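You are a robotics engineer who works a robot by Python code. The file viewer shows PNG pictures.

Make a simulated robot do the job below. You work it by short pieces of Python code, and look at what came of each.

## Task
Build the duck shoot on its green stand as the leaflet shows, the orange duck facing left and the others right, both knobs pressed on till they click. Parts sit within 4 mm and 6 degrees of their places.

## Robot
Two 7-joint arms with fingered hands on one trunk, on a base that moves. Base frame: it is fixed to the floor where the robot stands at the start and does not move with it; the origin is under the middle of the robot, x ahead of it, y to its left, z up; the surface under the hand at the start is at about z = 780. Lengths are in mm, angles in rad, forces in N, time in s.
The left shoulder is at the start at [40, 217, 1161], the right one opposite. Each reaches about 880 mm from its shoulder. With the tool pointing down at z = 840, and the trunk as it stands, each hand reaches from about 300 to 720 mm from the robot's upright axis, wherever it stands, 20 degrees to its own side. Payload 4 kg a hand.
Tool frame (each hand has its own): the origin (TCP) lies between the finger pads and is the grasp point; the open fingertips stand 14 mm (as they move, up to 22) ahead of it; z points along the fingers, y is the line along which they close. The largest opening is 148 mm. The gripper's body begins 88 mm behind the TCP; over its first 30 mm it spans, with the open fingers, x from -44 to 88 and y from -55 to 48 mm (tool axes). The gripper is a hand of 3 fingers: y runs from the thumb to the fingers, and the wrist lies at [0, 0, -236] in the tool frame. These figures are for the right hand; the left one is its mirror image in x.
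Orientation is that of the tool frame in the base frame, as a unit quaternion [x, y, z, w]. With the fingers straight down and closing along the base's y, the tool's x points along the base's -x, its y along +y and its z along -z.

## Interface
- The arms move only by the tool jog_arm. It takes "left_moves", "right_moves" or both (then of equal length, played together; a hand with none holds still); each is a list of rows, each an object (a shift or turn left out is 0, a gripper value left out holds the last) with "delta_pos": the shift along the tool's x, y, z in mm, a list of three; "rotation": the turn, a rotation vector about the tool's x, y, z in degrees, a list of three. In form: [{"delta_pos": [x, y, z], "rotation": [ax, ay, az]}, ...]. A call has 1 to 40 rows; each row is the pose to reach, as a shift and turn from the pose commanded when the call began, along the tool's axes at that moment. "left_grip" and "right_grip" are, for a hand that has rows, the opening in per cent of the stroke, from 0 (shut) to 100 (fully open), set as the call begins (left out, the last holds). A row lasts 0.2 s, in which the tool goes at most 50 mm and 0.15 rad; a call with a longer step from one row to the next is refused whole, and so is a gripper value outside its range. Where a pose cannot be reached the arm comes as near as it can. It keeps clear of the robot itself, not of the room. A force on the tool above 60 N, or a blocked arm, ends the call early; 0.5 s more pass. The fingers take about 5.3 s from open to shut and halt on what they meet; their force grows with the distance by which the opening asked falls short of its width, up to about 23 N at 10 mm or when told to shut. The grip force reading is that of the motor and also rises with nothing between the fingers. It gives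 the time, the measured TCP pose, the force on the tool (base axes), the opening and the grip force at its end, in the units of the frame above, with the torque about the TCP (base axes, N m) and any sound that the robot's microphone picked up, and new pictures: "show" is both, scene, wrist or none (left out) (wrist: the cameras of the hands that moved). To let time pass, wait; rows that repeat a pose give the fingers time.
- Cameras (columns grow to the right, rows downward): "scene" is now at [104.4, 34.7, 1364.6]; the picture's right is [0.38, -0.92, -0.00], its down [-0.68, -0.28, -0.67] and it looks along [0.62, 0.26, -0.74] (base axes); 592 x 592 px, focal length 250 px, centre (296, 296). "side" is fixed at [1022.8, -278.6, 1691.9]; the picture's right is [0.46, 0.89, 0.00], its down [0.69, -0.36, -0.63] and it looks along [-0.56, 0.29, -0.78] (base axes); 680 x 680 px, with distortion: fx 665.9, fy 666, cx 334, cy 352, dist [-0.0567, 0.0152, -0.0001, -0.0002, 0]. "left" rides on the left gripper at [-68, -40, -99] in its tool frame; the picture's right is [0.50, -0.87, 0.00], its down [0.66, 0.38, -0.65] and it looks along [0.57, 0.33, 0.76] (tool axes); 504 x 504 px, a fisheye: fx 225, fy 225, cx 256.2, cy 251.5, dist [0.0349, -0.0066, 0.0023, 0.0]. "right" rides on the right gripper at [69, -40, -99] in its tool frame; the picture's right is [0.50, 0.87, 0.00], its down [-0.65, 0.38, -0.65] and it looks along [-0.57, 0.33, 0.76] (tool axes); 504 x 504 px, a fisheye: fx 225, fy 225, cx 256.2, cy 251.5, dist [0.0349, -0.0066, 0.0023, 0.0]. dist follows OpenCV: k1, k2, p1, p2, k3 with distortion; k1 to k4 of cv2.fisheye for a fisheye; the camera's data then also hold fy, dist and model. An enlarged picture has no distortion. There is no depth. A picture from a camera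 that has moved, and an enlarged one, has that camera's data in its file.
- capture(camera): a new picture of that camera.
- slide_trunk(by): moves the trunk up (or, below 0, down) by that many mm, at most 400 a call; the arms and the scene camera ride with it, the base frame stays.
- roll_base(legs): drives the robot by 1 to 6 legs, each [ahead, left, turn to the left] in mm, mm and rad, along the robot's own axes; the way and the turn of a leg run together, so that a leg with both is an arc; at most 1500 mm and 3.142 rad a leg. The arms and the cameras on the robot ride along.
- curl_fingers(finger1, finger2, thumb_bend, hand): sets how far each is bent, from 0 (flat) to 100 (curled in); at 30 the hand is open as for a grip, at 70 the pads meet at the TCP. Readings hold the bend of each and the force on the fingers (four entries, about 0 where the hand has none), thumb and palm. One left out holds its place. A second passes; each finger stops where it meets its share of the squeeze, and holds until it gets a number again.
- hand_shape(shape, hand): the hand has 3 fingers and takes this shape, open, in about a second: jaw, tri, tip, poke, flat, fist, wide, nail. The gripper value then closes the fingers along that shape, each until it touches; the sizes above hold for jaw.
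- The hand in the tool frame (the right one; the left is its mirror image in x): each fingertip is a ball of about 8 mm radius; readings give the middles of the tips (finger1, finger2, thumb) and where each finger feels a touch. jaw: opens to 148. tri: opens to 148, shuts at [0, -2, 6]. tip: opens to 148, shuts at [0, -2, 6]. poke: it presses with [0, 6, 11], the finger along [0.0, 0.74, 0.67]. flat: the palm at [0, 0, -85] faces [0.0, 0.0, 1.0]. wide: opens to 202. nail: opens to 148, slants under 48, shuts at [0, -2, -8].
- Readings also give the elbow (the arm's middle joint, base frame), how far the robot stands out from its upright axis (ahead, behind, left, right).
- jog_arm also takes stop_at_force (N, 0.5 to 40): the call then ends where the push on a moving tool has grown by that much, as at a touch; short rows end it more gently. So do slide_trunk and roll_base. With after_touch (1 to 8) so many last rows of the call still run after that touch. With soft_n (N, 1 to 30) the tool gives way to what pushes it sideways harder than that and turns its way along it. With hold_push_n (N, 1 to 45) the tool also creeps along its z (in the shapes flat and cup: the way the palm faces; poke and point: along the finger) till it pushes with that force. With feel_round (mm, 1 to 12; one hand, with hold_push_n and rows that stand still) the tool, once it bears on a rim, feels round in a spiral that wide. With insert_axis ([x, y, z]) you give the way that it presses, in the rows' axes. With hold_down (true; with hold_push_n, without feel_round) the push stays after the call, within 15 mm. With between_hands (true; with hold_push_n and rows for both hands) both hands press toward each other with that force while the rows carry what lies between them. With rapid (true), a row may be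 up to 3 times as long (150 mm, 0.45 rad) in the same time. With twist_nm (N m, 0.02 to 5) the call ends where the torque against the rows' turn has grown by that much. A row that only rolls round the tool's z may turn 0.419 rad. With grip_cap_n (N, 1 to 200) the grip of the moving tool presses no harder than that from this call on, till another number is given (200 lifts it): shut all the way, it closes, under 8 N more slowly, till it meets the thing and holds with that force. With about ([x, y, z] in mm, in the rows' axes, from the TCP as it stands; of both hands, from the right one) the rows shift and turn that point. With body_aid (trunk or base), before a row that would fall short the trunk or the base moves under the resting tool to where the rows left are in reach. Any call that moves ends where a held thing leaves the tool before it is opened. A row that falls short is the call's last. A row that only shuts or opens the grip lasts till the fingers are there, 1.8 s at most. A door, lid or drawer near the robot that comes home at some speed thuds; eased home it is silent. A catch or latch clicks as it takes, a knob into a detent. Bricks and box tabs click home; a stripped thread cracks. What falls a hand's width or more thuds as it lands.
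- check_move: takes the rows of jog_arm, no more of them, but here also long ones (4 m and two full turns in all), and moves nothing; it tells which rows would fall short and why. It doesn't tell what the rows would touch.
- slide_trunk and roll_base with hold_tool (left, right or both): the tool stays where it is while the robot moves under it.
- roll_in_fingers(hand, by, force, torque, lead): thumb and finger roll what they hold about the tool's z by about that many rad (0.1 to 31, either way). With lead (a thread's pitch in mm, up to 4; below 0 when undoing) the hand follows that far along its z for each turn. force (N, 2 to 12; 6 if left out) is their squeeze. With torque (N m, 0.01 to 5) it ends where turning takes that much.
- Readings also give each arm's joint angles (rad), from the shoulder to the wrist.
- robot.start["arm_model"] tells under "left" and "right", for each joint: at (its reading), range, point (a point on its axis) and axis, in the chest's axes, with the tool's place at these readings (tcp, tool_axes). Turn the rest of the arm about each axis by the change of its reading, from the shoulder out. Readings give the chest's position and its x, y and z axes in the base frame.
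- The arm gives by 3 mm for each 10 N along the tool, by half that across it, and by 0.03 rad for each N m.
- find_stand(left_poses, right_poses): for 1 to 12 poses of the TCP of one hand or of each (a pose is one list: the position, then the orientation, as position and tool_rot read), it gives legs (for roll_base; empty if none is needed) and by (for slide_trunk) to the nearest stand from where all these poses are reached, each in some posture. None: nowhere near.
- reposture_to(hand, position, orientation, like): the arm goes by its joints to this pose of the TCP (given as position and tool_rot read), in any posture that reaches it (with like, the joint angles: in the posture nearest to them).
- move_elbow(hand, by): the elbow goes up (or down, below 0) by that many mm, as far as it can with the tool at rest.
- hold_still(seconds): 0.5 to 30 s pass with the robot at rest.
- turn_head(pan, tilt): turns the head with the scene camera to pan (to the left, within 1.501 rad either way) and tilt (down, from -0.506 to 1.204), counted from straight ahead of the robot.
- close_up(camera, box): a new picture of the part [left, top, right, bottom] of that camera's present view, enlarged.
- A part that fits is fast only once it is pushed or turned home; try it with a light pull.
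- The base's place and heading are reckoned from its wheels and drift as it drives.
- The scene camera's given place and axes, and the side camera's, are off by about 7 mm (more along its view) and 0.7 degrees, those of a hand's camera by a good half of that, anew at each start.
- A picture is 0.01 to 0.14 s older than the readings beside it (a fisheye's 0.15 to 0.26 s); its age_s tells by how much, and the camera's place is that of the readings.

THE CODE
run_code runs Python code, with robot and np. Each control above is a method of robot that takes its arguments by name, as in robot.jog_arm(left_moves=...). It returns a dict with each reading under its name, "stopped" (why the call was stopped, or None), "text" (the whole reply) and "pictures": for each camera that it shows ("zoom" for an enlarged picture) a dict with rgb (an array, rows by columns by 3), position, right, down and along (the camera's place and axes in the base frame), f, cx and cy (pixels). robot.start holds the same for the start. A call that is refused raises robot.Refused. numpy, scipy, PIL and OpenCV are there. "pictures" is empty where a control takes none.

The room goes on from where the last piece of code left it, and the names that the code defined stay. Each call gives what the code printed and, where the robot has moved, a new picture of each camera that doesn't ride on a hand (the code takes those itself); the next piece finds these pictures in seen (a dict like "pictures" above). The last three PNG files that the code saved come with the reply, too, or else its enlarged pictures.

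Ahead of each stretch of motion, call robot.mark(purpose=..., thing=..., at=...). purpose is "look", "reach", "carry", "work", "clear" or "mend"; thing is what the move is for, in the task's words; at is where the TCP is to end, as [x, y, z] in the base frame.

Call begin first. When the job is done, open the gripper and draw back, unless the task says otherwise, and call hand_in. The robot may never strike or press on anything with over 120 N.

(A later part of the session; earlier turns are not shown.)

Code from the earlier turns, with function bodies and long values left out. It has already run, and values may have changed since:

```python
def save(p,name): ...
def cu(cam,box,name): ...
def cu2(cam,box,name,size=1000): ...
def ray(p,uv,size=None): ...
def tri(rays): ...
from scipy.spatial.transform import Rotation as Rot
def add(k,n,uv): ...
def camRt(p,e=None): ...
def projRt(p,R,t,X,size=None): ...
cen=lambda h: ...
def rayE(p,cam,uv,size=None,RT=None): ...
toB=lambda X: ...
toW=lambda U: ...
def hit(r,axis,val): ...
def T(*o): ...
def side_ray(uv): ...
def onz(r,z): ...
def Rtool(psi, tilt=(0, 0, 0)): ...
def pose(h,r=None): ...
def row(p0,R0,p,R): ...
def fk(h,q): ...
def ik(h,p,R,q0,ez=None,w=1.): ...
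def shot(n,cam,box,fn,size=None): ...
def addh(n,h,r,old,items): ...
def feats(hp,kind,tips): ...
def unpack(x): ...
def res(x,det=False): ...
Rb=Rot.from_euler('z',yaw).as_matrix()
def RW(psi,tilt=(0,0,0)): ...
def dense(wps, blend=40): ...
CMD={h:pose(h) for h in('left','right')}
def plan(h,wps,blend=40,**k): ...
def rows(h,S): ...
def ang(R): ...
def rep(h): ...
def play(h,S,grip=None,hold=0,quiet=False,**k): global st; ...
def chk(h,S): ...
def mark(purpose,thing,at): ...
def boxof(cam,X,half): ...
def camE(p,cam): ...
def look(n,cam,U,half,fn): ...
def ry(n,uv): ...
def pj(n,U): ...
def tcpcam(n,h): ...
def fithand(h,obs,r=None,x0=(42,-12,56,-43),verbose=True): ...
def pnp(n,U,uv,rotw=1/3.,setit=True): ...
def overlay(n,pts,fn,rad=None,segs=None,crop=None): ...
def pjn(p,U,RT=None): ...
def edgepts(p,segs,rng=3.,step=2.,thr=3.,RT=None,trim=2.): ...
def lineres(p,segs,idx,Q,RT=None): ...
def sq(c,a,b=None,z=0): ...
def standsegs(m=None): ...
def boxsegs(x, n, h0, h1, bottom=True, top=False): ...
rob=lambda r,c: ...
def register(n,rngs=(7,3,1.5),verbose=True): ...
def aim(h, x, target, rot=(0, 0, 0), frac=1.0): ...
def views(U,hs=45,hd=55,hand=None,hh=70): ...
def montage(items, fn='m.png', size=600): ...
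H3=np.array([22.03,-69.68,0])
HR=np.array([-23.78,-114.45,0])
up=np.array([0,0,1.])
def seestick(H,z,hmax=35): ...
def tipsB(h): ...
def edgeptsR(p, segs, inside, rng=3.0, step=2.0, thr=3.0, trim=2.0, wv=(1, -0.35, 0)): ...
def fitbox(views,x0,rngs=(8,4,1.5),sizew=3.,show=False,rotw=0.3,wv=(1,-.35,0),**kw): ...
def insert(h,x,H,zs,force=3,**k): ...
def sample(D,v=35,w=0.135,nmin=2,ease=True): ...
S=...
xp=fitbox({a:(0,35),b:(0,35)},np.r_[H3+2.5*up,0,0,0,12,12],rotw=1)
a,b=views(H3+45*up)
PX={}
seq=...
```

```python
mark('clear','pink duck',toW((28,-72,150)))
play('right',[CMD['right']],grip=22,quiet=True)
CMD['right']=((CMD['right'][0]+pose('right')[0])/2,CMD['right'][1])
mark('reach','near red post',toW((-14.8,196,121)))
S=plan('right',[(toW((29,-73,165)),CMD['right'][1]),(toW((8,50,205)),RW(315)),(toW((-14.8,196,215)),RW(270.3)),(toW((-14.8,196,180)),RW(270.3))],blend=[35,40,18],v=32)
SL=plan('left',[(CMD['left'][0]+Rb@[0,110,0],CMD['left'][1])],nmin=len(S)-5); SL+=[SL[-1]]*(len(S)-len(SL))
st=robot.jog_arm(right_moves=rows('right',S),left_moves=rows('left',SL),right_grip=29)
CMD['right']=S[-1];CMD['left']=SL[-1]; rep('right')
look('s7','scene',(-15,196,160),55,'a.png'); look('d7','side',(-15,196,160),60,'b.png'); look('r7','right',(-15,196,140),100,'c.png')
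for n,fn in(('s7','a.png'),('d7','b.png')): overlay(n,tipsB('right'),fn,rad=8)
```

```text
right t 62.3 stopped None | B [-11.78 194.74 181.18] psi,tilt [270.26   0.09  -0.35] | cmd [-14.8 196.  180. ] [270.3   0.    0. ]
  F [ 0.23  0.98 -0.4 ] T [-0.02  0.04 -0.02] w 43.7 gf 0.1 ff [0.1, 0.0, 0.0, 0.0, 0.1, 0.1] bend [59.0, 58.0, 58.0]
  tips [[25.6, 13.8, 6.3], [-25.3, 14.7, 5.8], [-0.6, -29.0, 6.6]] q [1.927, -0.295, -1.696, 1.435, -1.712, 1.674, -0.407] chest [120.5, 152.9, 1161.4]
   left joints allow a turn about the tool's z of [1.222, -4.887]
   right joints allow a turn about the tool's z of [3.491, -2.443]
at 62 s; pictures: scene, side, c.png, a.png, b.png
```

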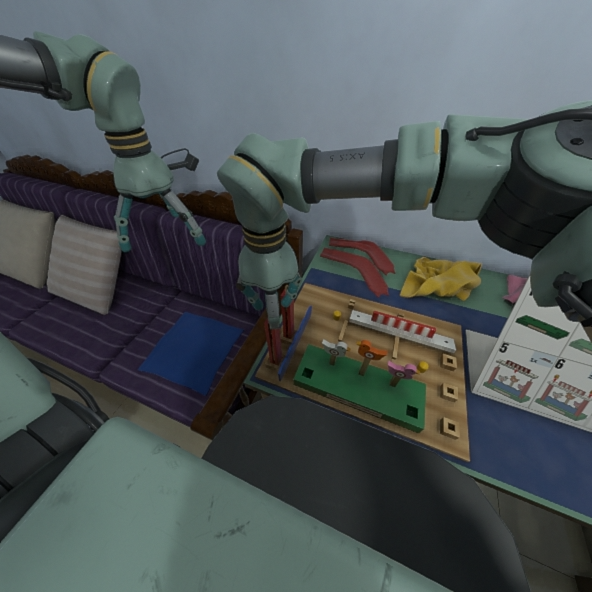

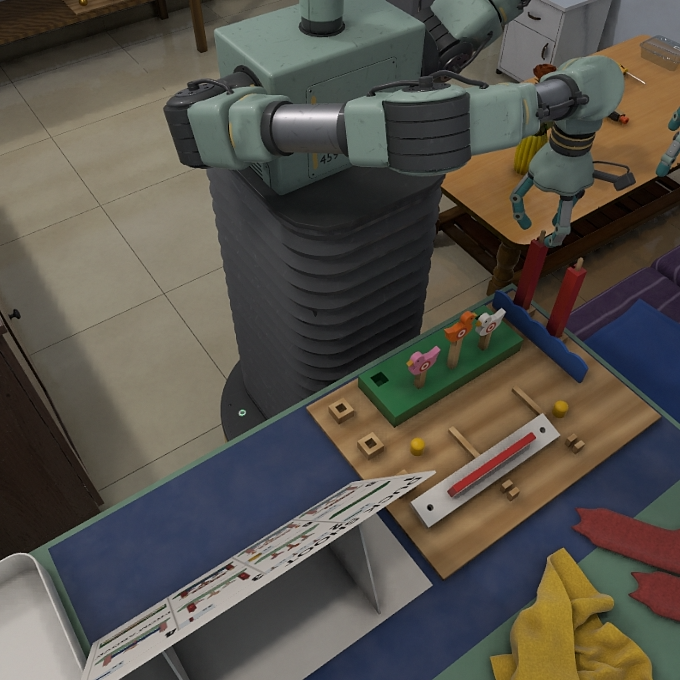

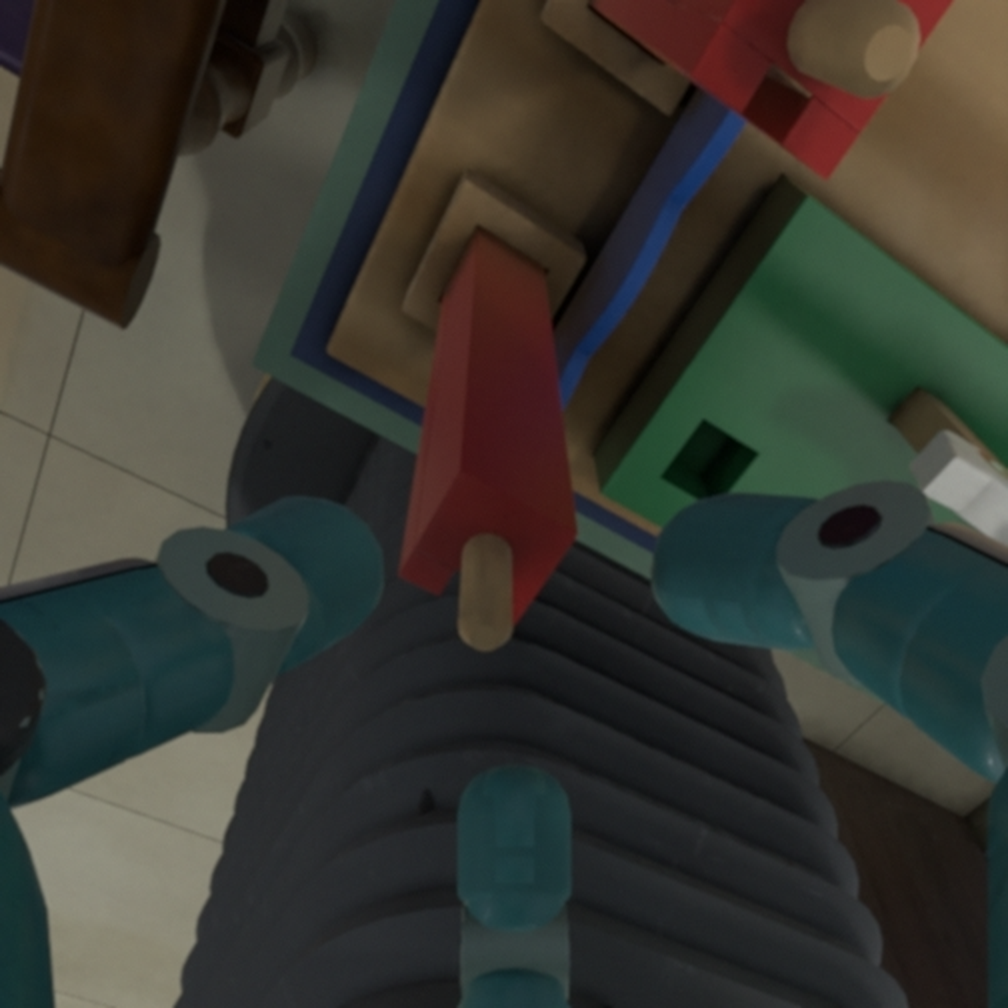

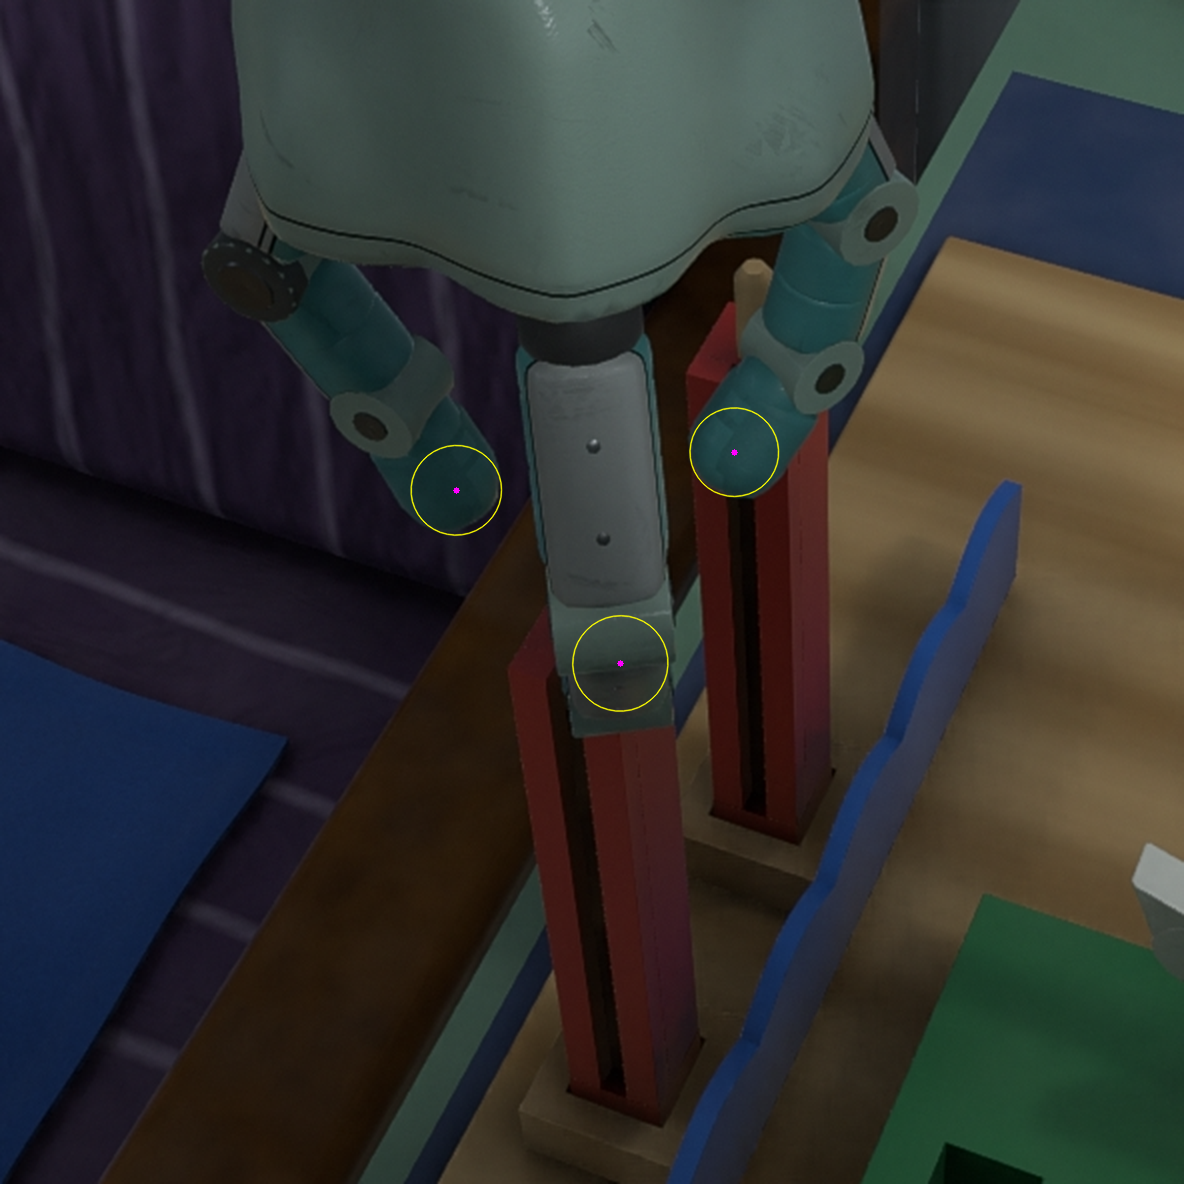

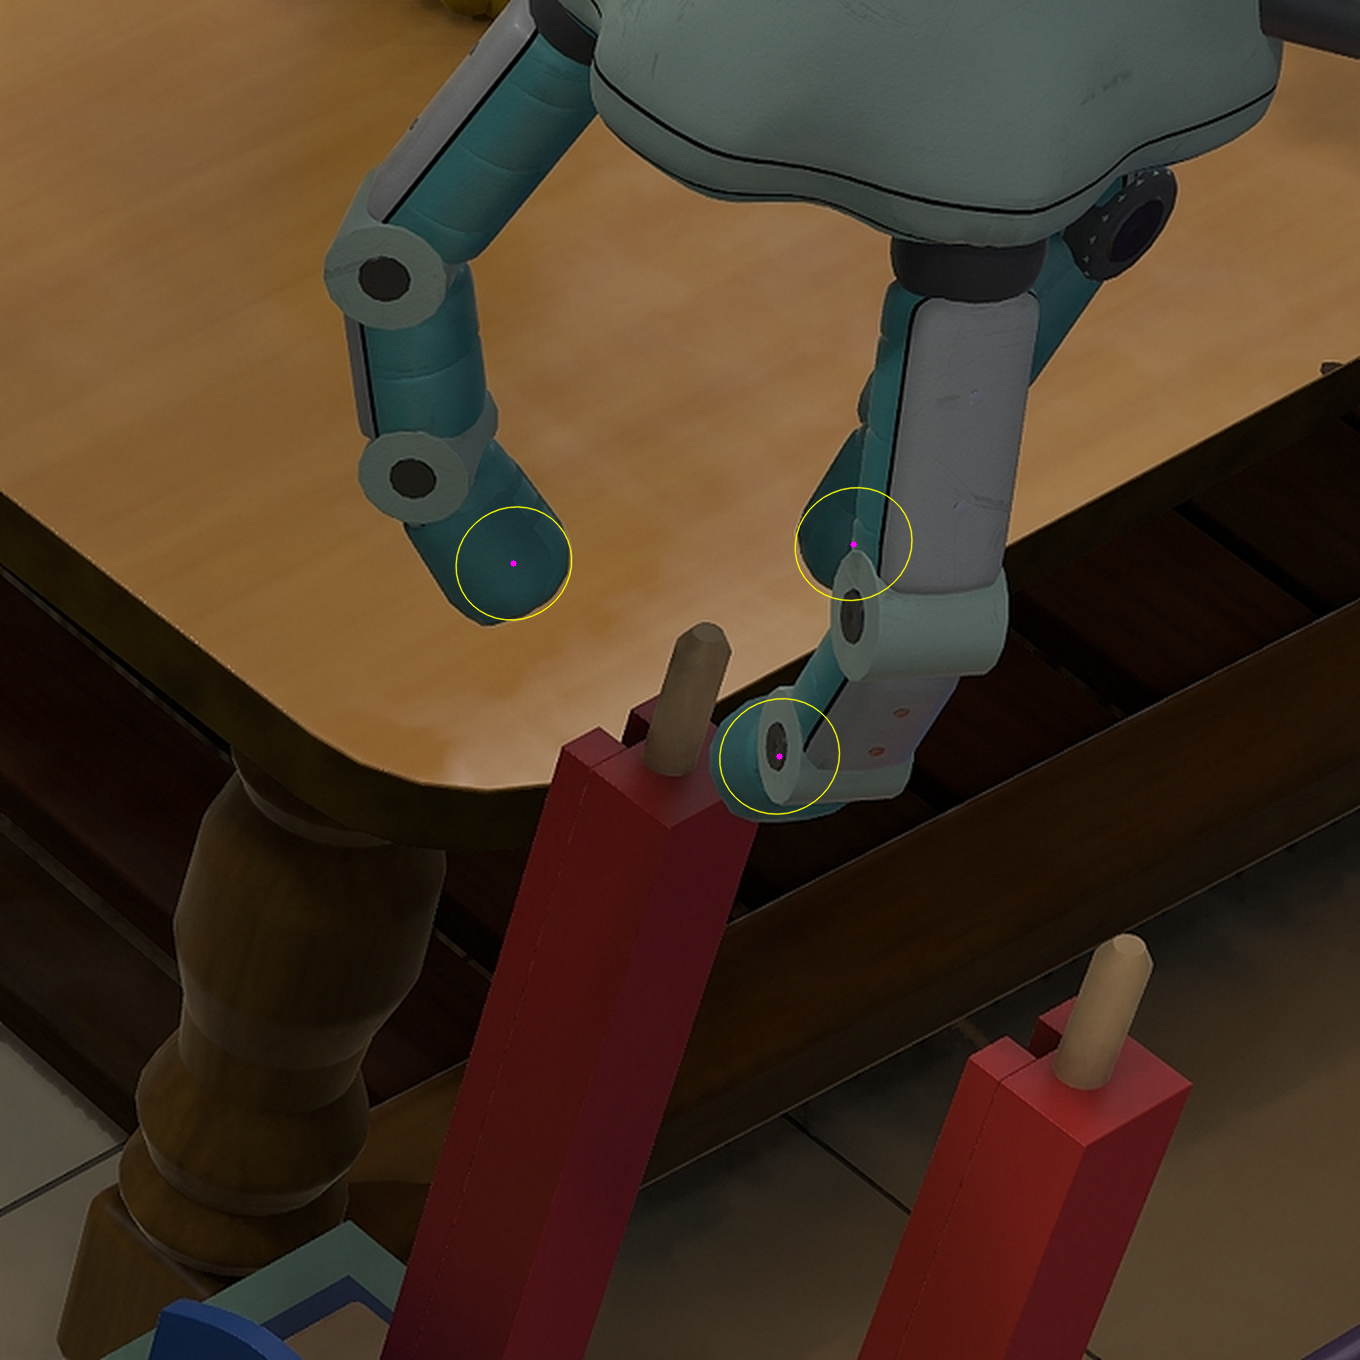

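```python
x=fithand('right',[('s7','m',0,(881,222)),('s7','d',0,(829,378)),('d7','m',1,(384,279)),('d7','d',1,(412,478)),('d7','m',0,(851,616)),('d7','d',0,(777,746))])
assert np.abs(x[:3]).max()<2.5
CMD['right']=(pose('right')[0]+Rb@x[:3],CMD['right'][1])
play('right',plan('right',[(toW((-14.8,196,160)),RW(270.1,(0,.2,0))),(toW((-14.8,196,121)),RW(270.1,(0,.2,0)))],v=20,blend=10))
look('s8','scene',(-15,196,110),55,'a.png'); look('d8','side',(-15,196,110),60,'b.png'); look('r8','right',(-15,196,115),100,'c.png')
```

```text
offset [-0.27 -0.57 -1.36] true TCP [-12.06 194.17 179.82] par [ 44.61 -11.52  55.24 -43.53] res [ 0.8  2.9  2.1  1.2 -0.4 -0.2  0.3  0.3  2.7 -1.1  0.4 -0.9]
right t 63.9 stopped None | B [-16.22 198.65 122.08] psi,tilt [269.92  -0.11   0.12] | cmd [-14.8 196.  121. ] [270.1   0.    0.2]
  F [ 1.13  0.16 -0.2 ] T [-0.01  0.02 -0.03] w 43.7 gf 0.0 ff [0.1, 0.0, 0.0, 0.0, 0.0, 0.0] bend [59.0, 58.0, 58.0]
  tips [[25.6, 13.8, 6.3], [-25.3, 14.7, 5.8], [-0.6, -29.0, 6.6]] q [1.82, -0.318, -1.768, 1.452, -1.768, 1.59, -0.328] chest [120.5, 153.0, 1161.4]
   right joints allow a turn about the tool's z of [3.84, -2.618]
at 64 s; pictures: scene, side, a.png, b.png, c.png
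```

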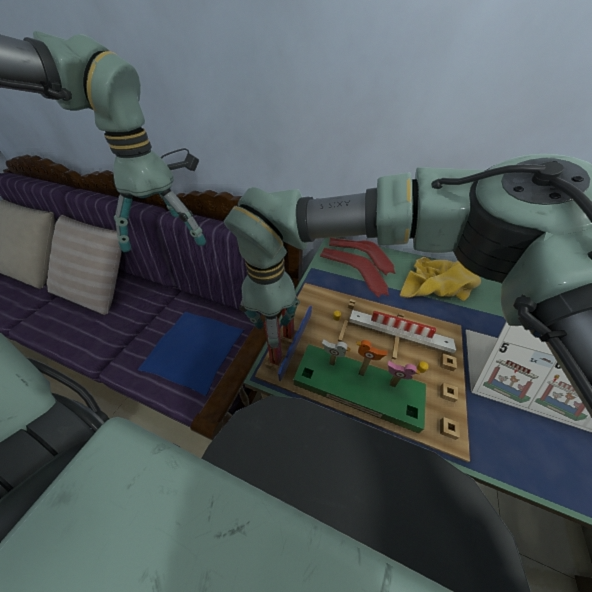

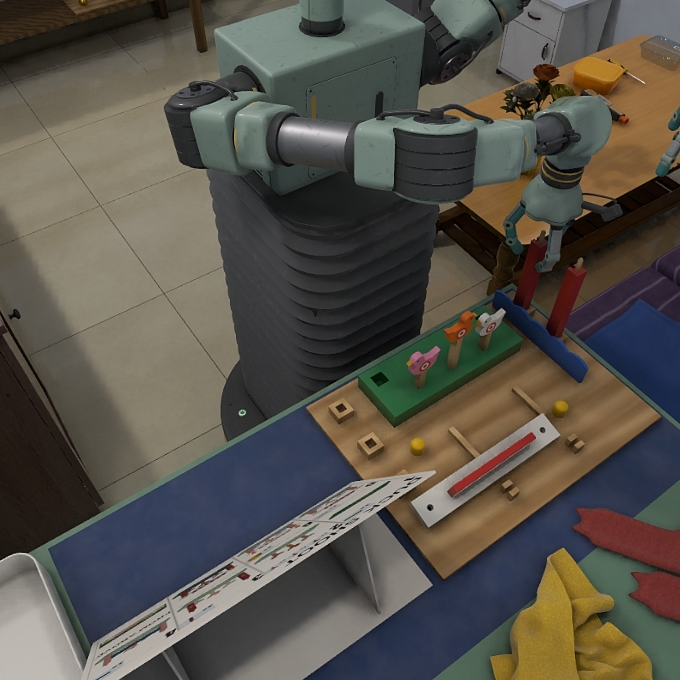

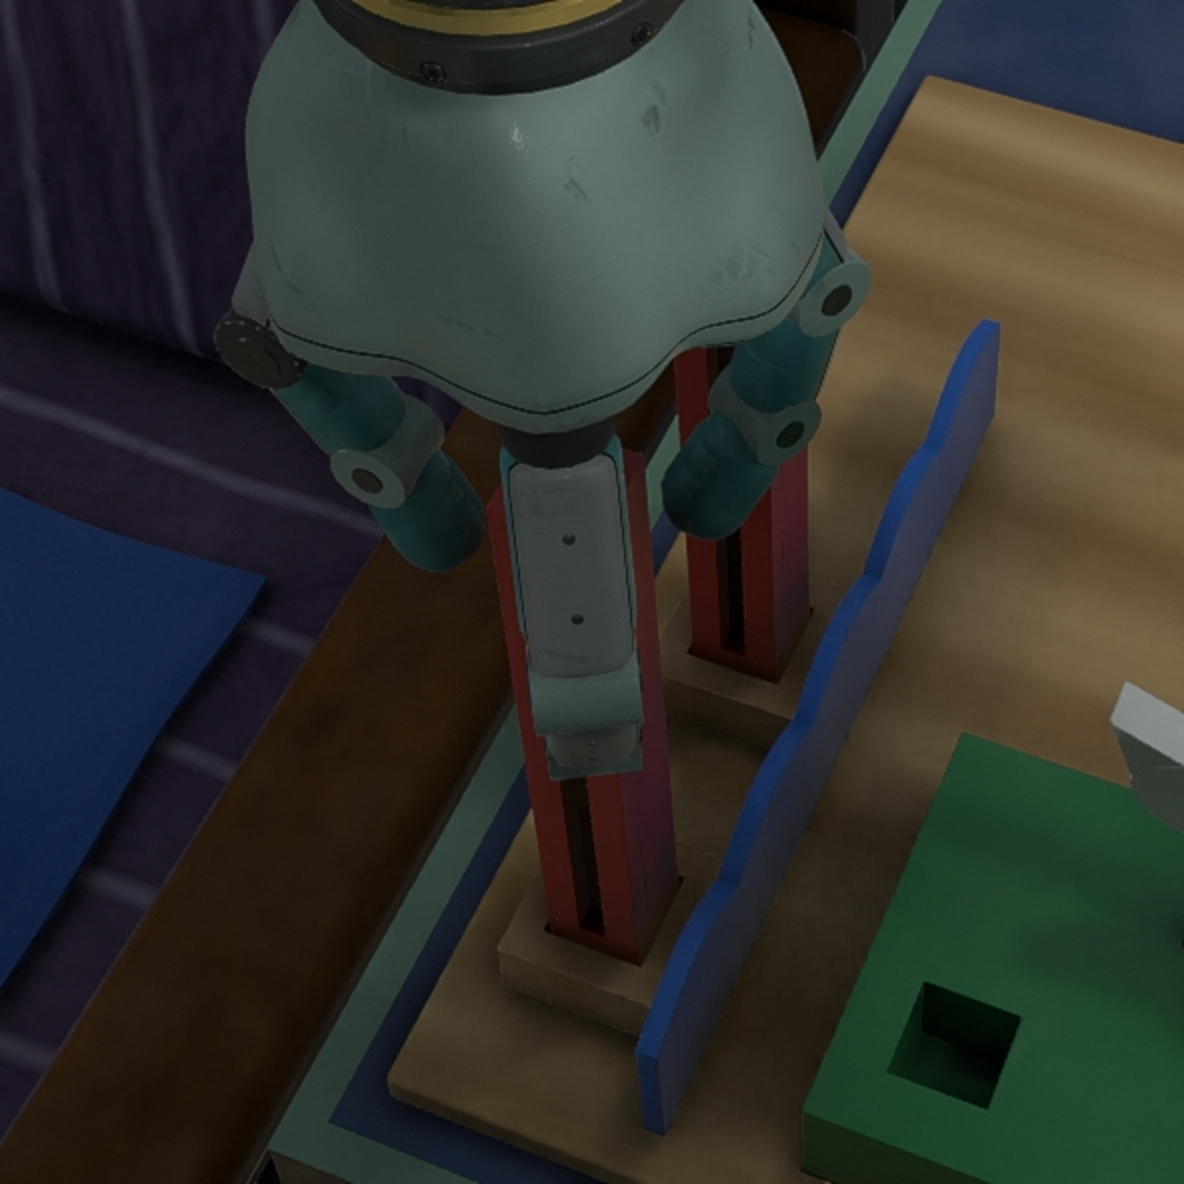

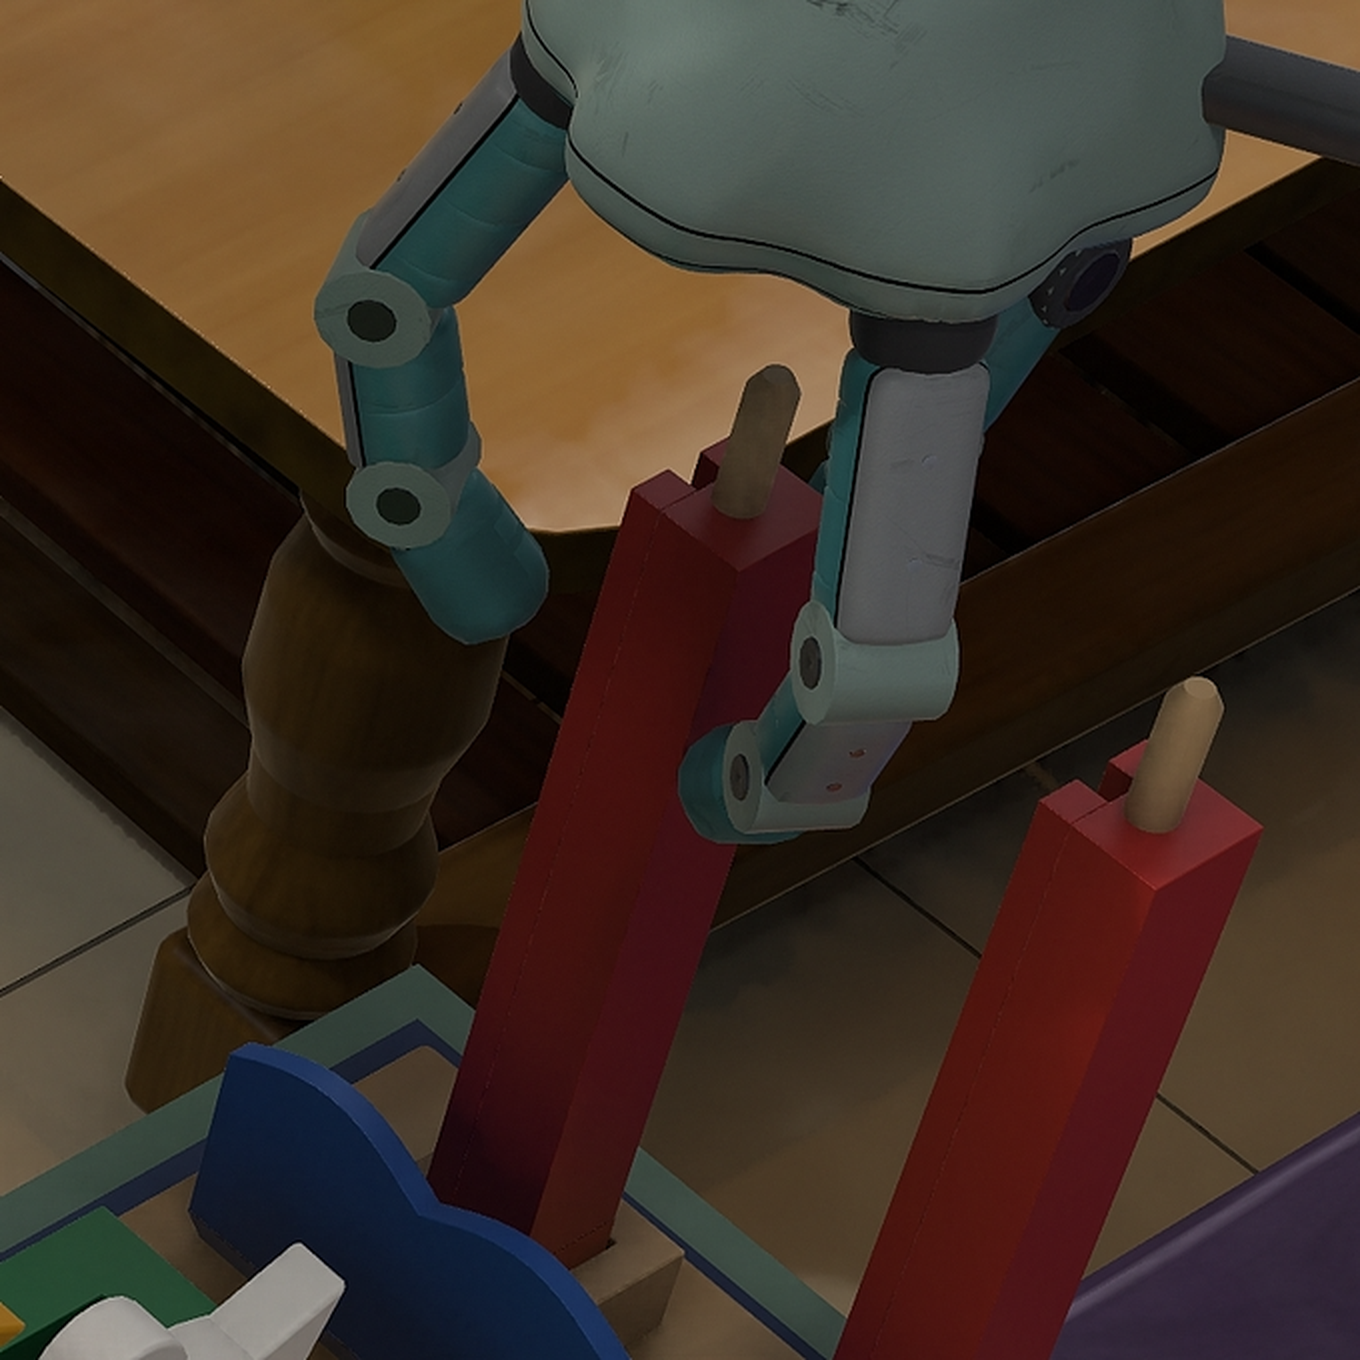

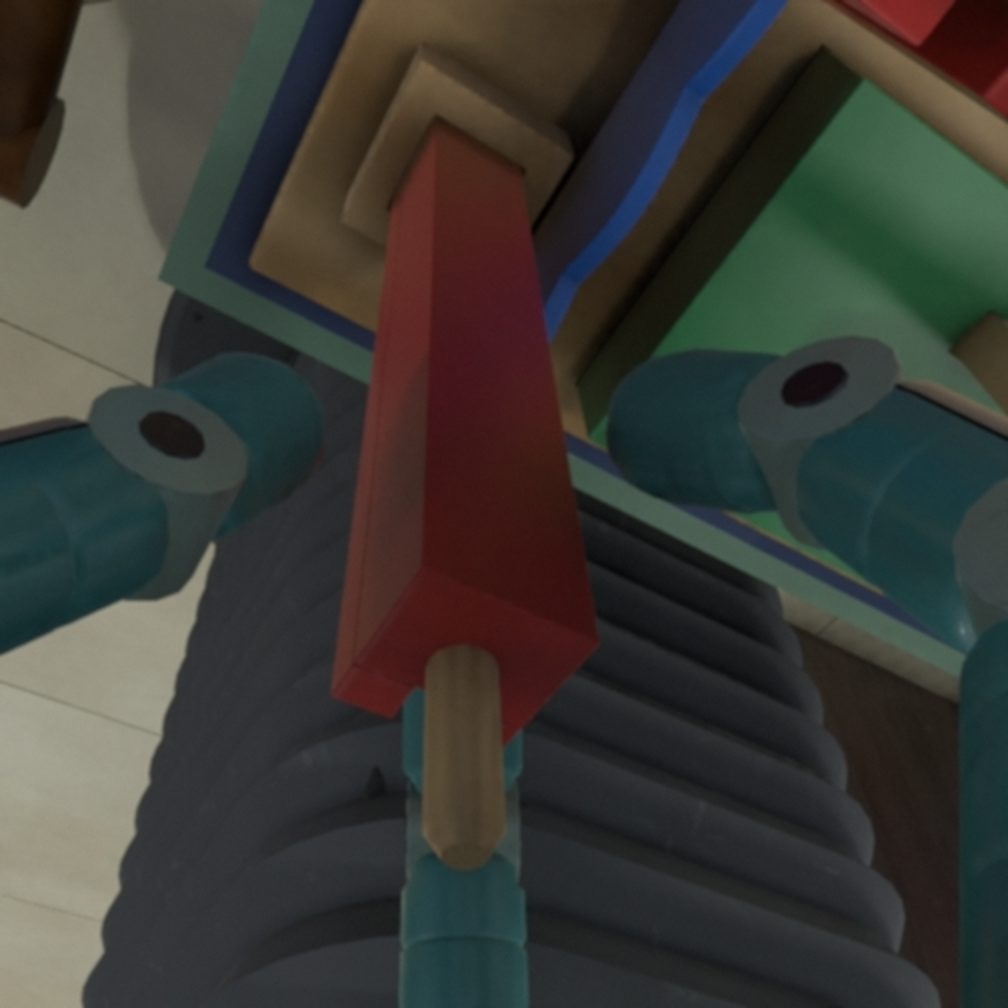

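```python
register('s8')
x=fithand('right',[('s8','m',0,(837,299)),('s8','d',0,(791,434)),('d8','m',1,(372,320)),('d8','d',1,(398,506)),('d8','m',0,(810,663)),('d8','d',0,(739,776))])
assert np.abs(x[:3]).max()<2.5
CMD['right']=(pose('right')[0]+Rb@x[:3],CMD['right'][1])
T1=(toW((-14.8,196.2,121)),CMD['right'][1])
play('right',[T1,T1],grip=0)
look('s8','scene',(-15,196,80),55,'a.png'); look('d8','side',(-15,196,80),60,'b.png'); look('r8','right',(-15,196,115),100,'c.png')
```

```text
reg s8 [ 0.05 -0.13 -0.28 -0.11  0.06 -0.01] n 92 med 0.07
offset [ 0.68 -1.81 -0.42] true TCP [-15.53 196.83 121.66] par [ 44.44 -11.48  55.11 -43.5 ] res [-0.   0.3 -0.1 -0.5 -1.8  1.7 -0.4  1.1  1.  -2.   0.9 -0.6]
right t 65.0 stopped None | B [-17.05 197.65 122.08] psi,tilt [269.92  -0.11   0.12] | cmd [-14.8 196.2 121. ] [270.1   0.    0.2]
  F [0.01 0.1  1.3 ] T [ 0.01  0.03 -0.01] w 22.3 gf 11.5 ff [1.4, 1.4, 0.0, 0.0, 1.2, 0.0] bend [63.0, 63.0, 64.0]
  tips [[18.3, 10.6, 5.6], [-18.2, 10.4, 5.7], [0.0, -18.1, 5.6]] q [1.819, -0.316, -1.77, 1.454, -1.768, 1.588, -0.328] chest [120.5, 152.9, 1161.4]
   right_touch [[11.2, 9.7, 5.8], [-11.5, 10.1, 6.1], [-0.3, -12.3, 6.2]]
   right joints allow a turn about the tool's z of [3.84, -2.618]
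at 65 s; pictures: scene, side, a.png, b.png, c.png
```

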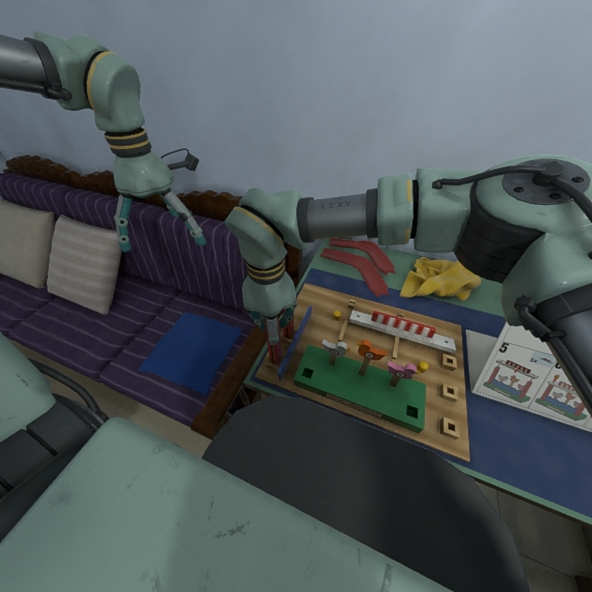

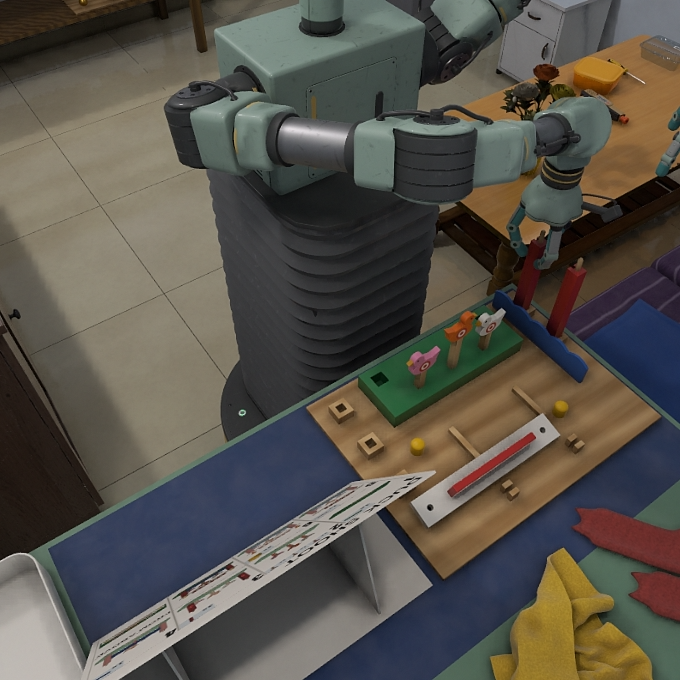

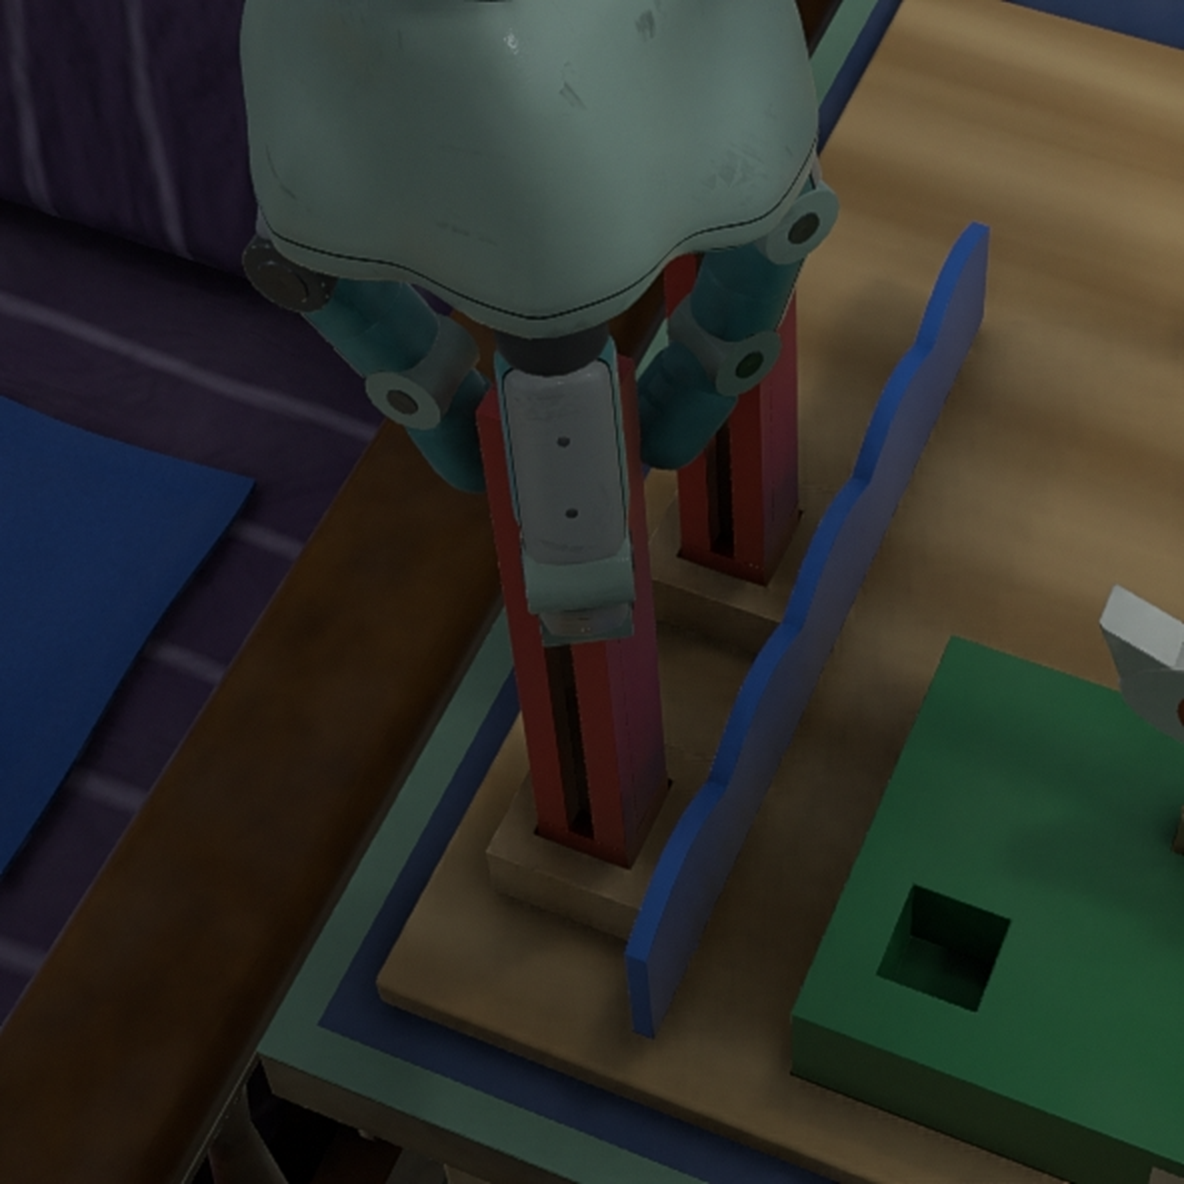

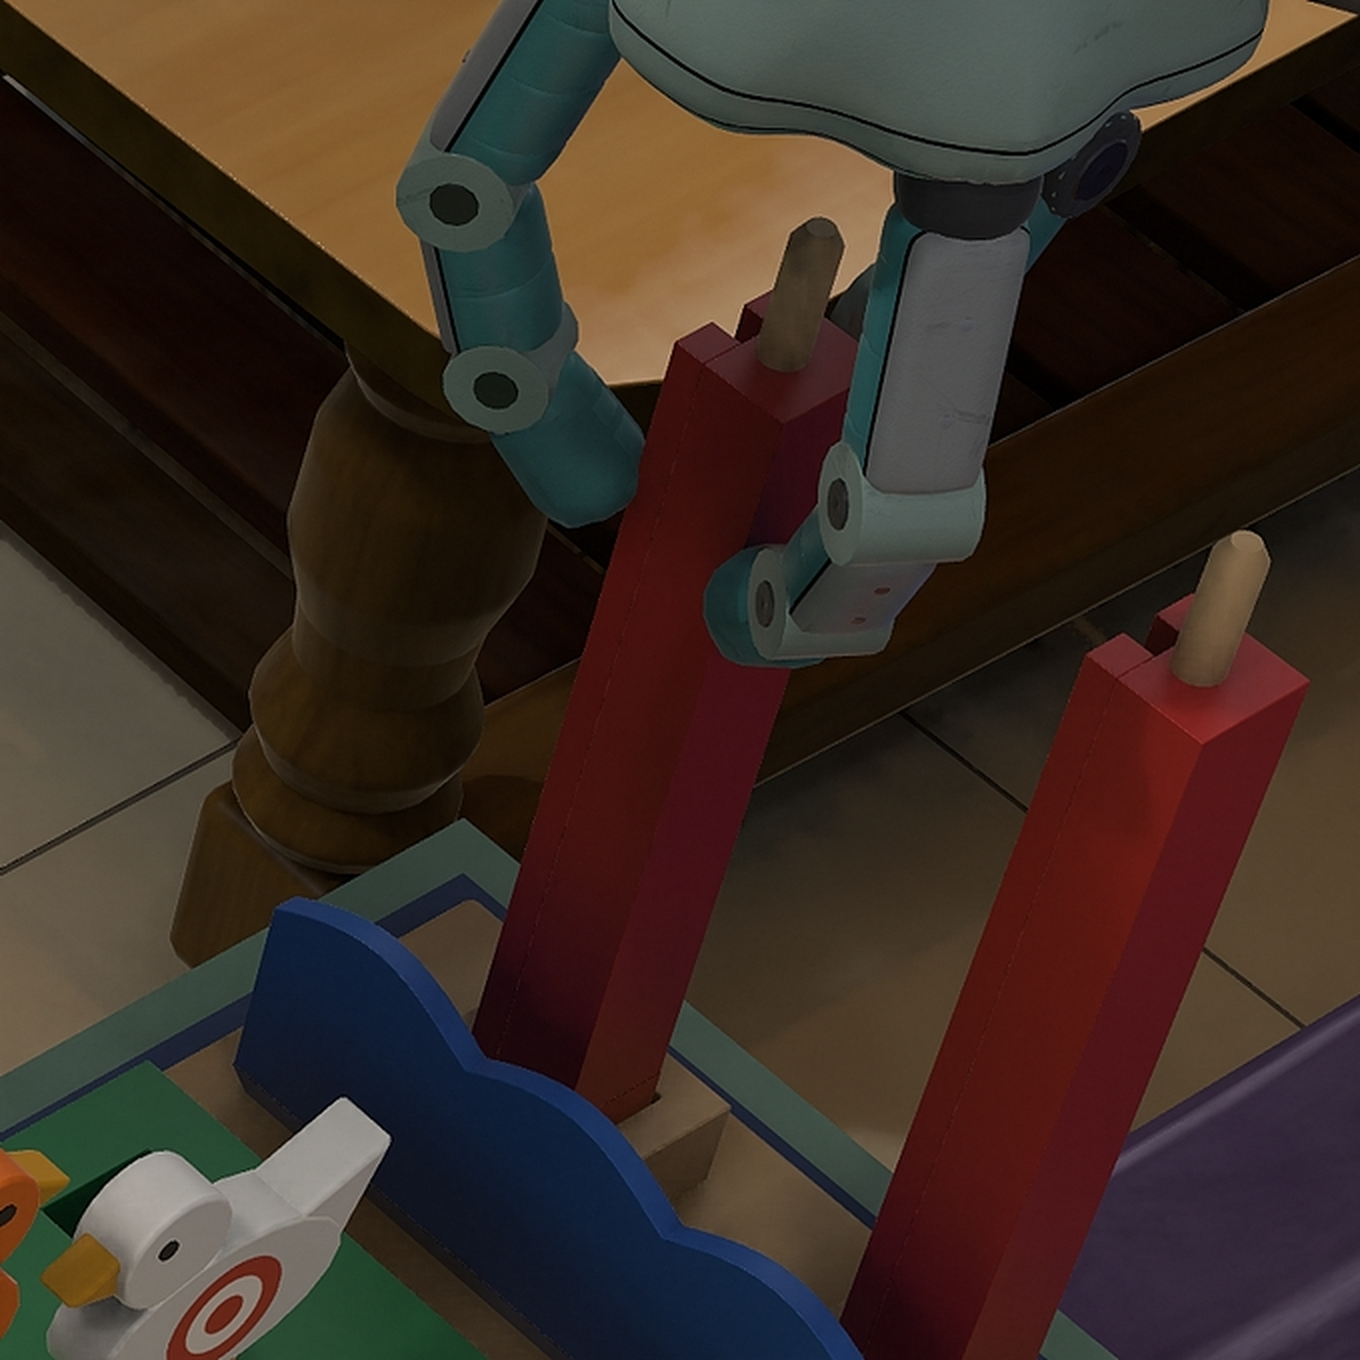

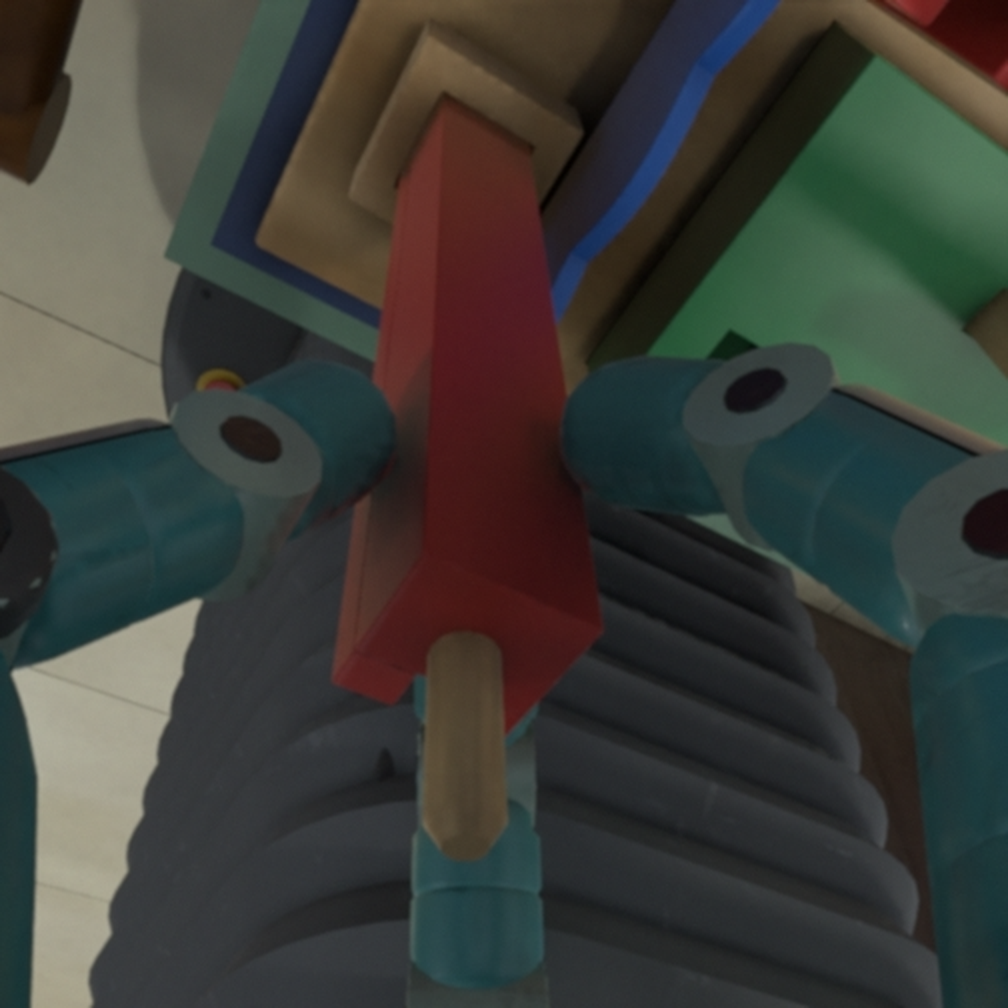

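```python
play('right',[CMD['right']],grip=0)
assert st['right_grip_force']>18 and st['right_gripper_width']>15
mark('carry','near red post',toW((-26.5,-114.5,123)))
R1=CMD['right'][1]
S=plan('right',[(toW((-14.8,196.5,141)),R1)],v=7,ease=False)
S+=sample(dense([S[-1],(toW((-15,199,197)),R1),(toW((-32,120,197)),RW(250)),(toW((-34,-60,185)),RW(195)),(toW((-26.5,-114.5,180)),RW(180.2)),(toW((-26.5,-114.5,158)),RW(180.2))],blend=[20,30,25,14]),v=28)
play('right',S)
a,b=views(HR+50*up,55,65)
```

```text
right t 66.7 stopped None | B [-16.9  198.03 121.88] psi,tilt [269.92  -0.11   0.12] | cmd [-14.8 196.2 121. ] [270.1   0.    0.2]
  F [-0.15 -0.38  0.  ] T [-0.04  0.01 -0.04] w 22.2 gf 22.5 ff [22.3, 27.7, 0.1, 0.0, 9.0, 0.0] bend [67.0, 66.0, 66.0]
  tips [[14.7, 5.3, 4.3], [-15.0, 6.0, 4.5], [0.1, -10.8, 1.2]] q [1.819, -0.318, -1.77, 1.452, -1.768, 1.59, -0.328] chest [120.6, 153.0, 1161.4]
   left_mean force [-0.09, 0.15, 0.18]
   right_mean force [0.15, -0.21, 0.01]
   right_touch [[10.4, 5.8, 4.1], [-12.6, 5.2, 4.2], [-0.3, -5.4, 2.1]]
   right joints allow a turn about the tool's z of [3.84, -2.618]
right t 71.3 stopped None | B [ -27.6  -113.3   158.08] psi,tilt [180.2   -0.16   0.01] | cmd [ -26.5 -114.5  158. ] [180.2   0.    0. ]
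  F [ 0.19 -0.83 -0.2 ] T [ 0.02 -0.02  0.01] w 21.3 gf 23.5 ff [24.8, 31.1, 0.0, 0.0, 2.3, 0.0] bend [67.0, 66.0, 66.0]
  tips [[15.0, 6.1, 3.6], [-15.0, 6.0, 4.5], [-0.9, -11.4, 3.0]] q [1.85, 0.571, -1.688, 2.299, -1.911, 1.74, 1.162] chest [121.5, 152.2, 1160.1]
   right_touch [[10.6, 6.1, 3.9], [-12.4, 6.1, 4.9], [-1.0, -4.8, 3.1]]
   right joints allow a turn about the tool's z of [2.443, -4.189]
reg sc19 [-0.09 -0.06  0.09 -0.02  0.02 -0.01] n 36 med 0.1
reg si19 [ 0.04  0.16  0.01  0.06 -0.02 -0.04] n 90 med 0.18
at 71 s; pictures: scene, side, a.png, b.png
```

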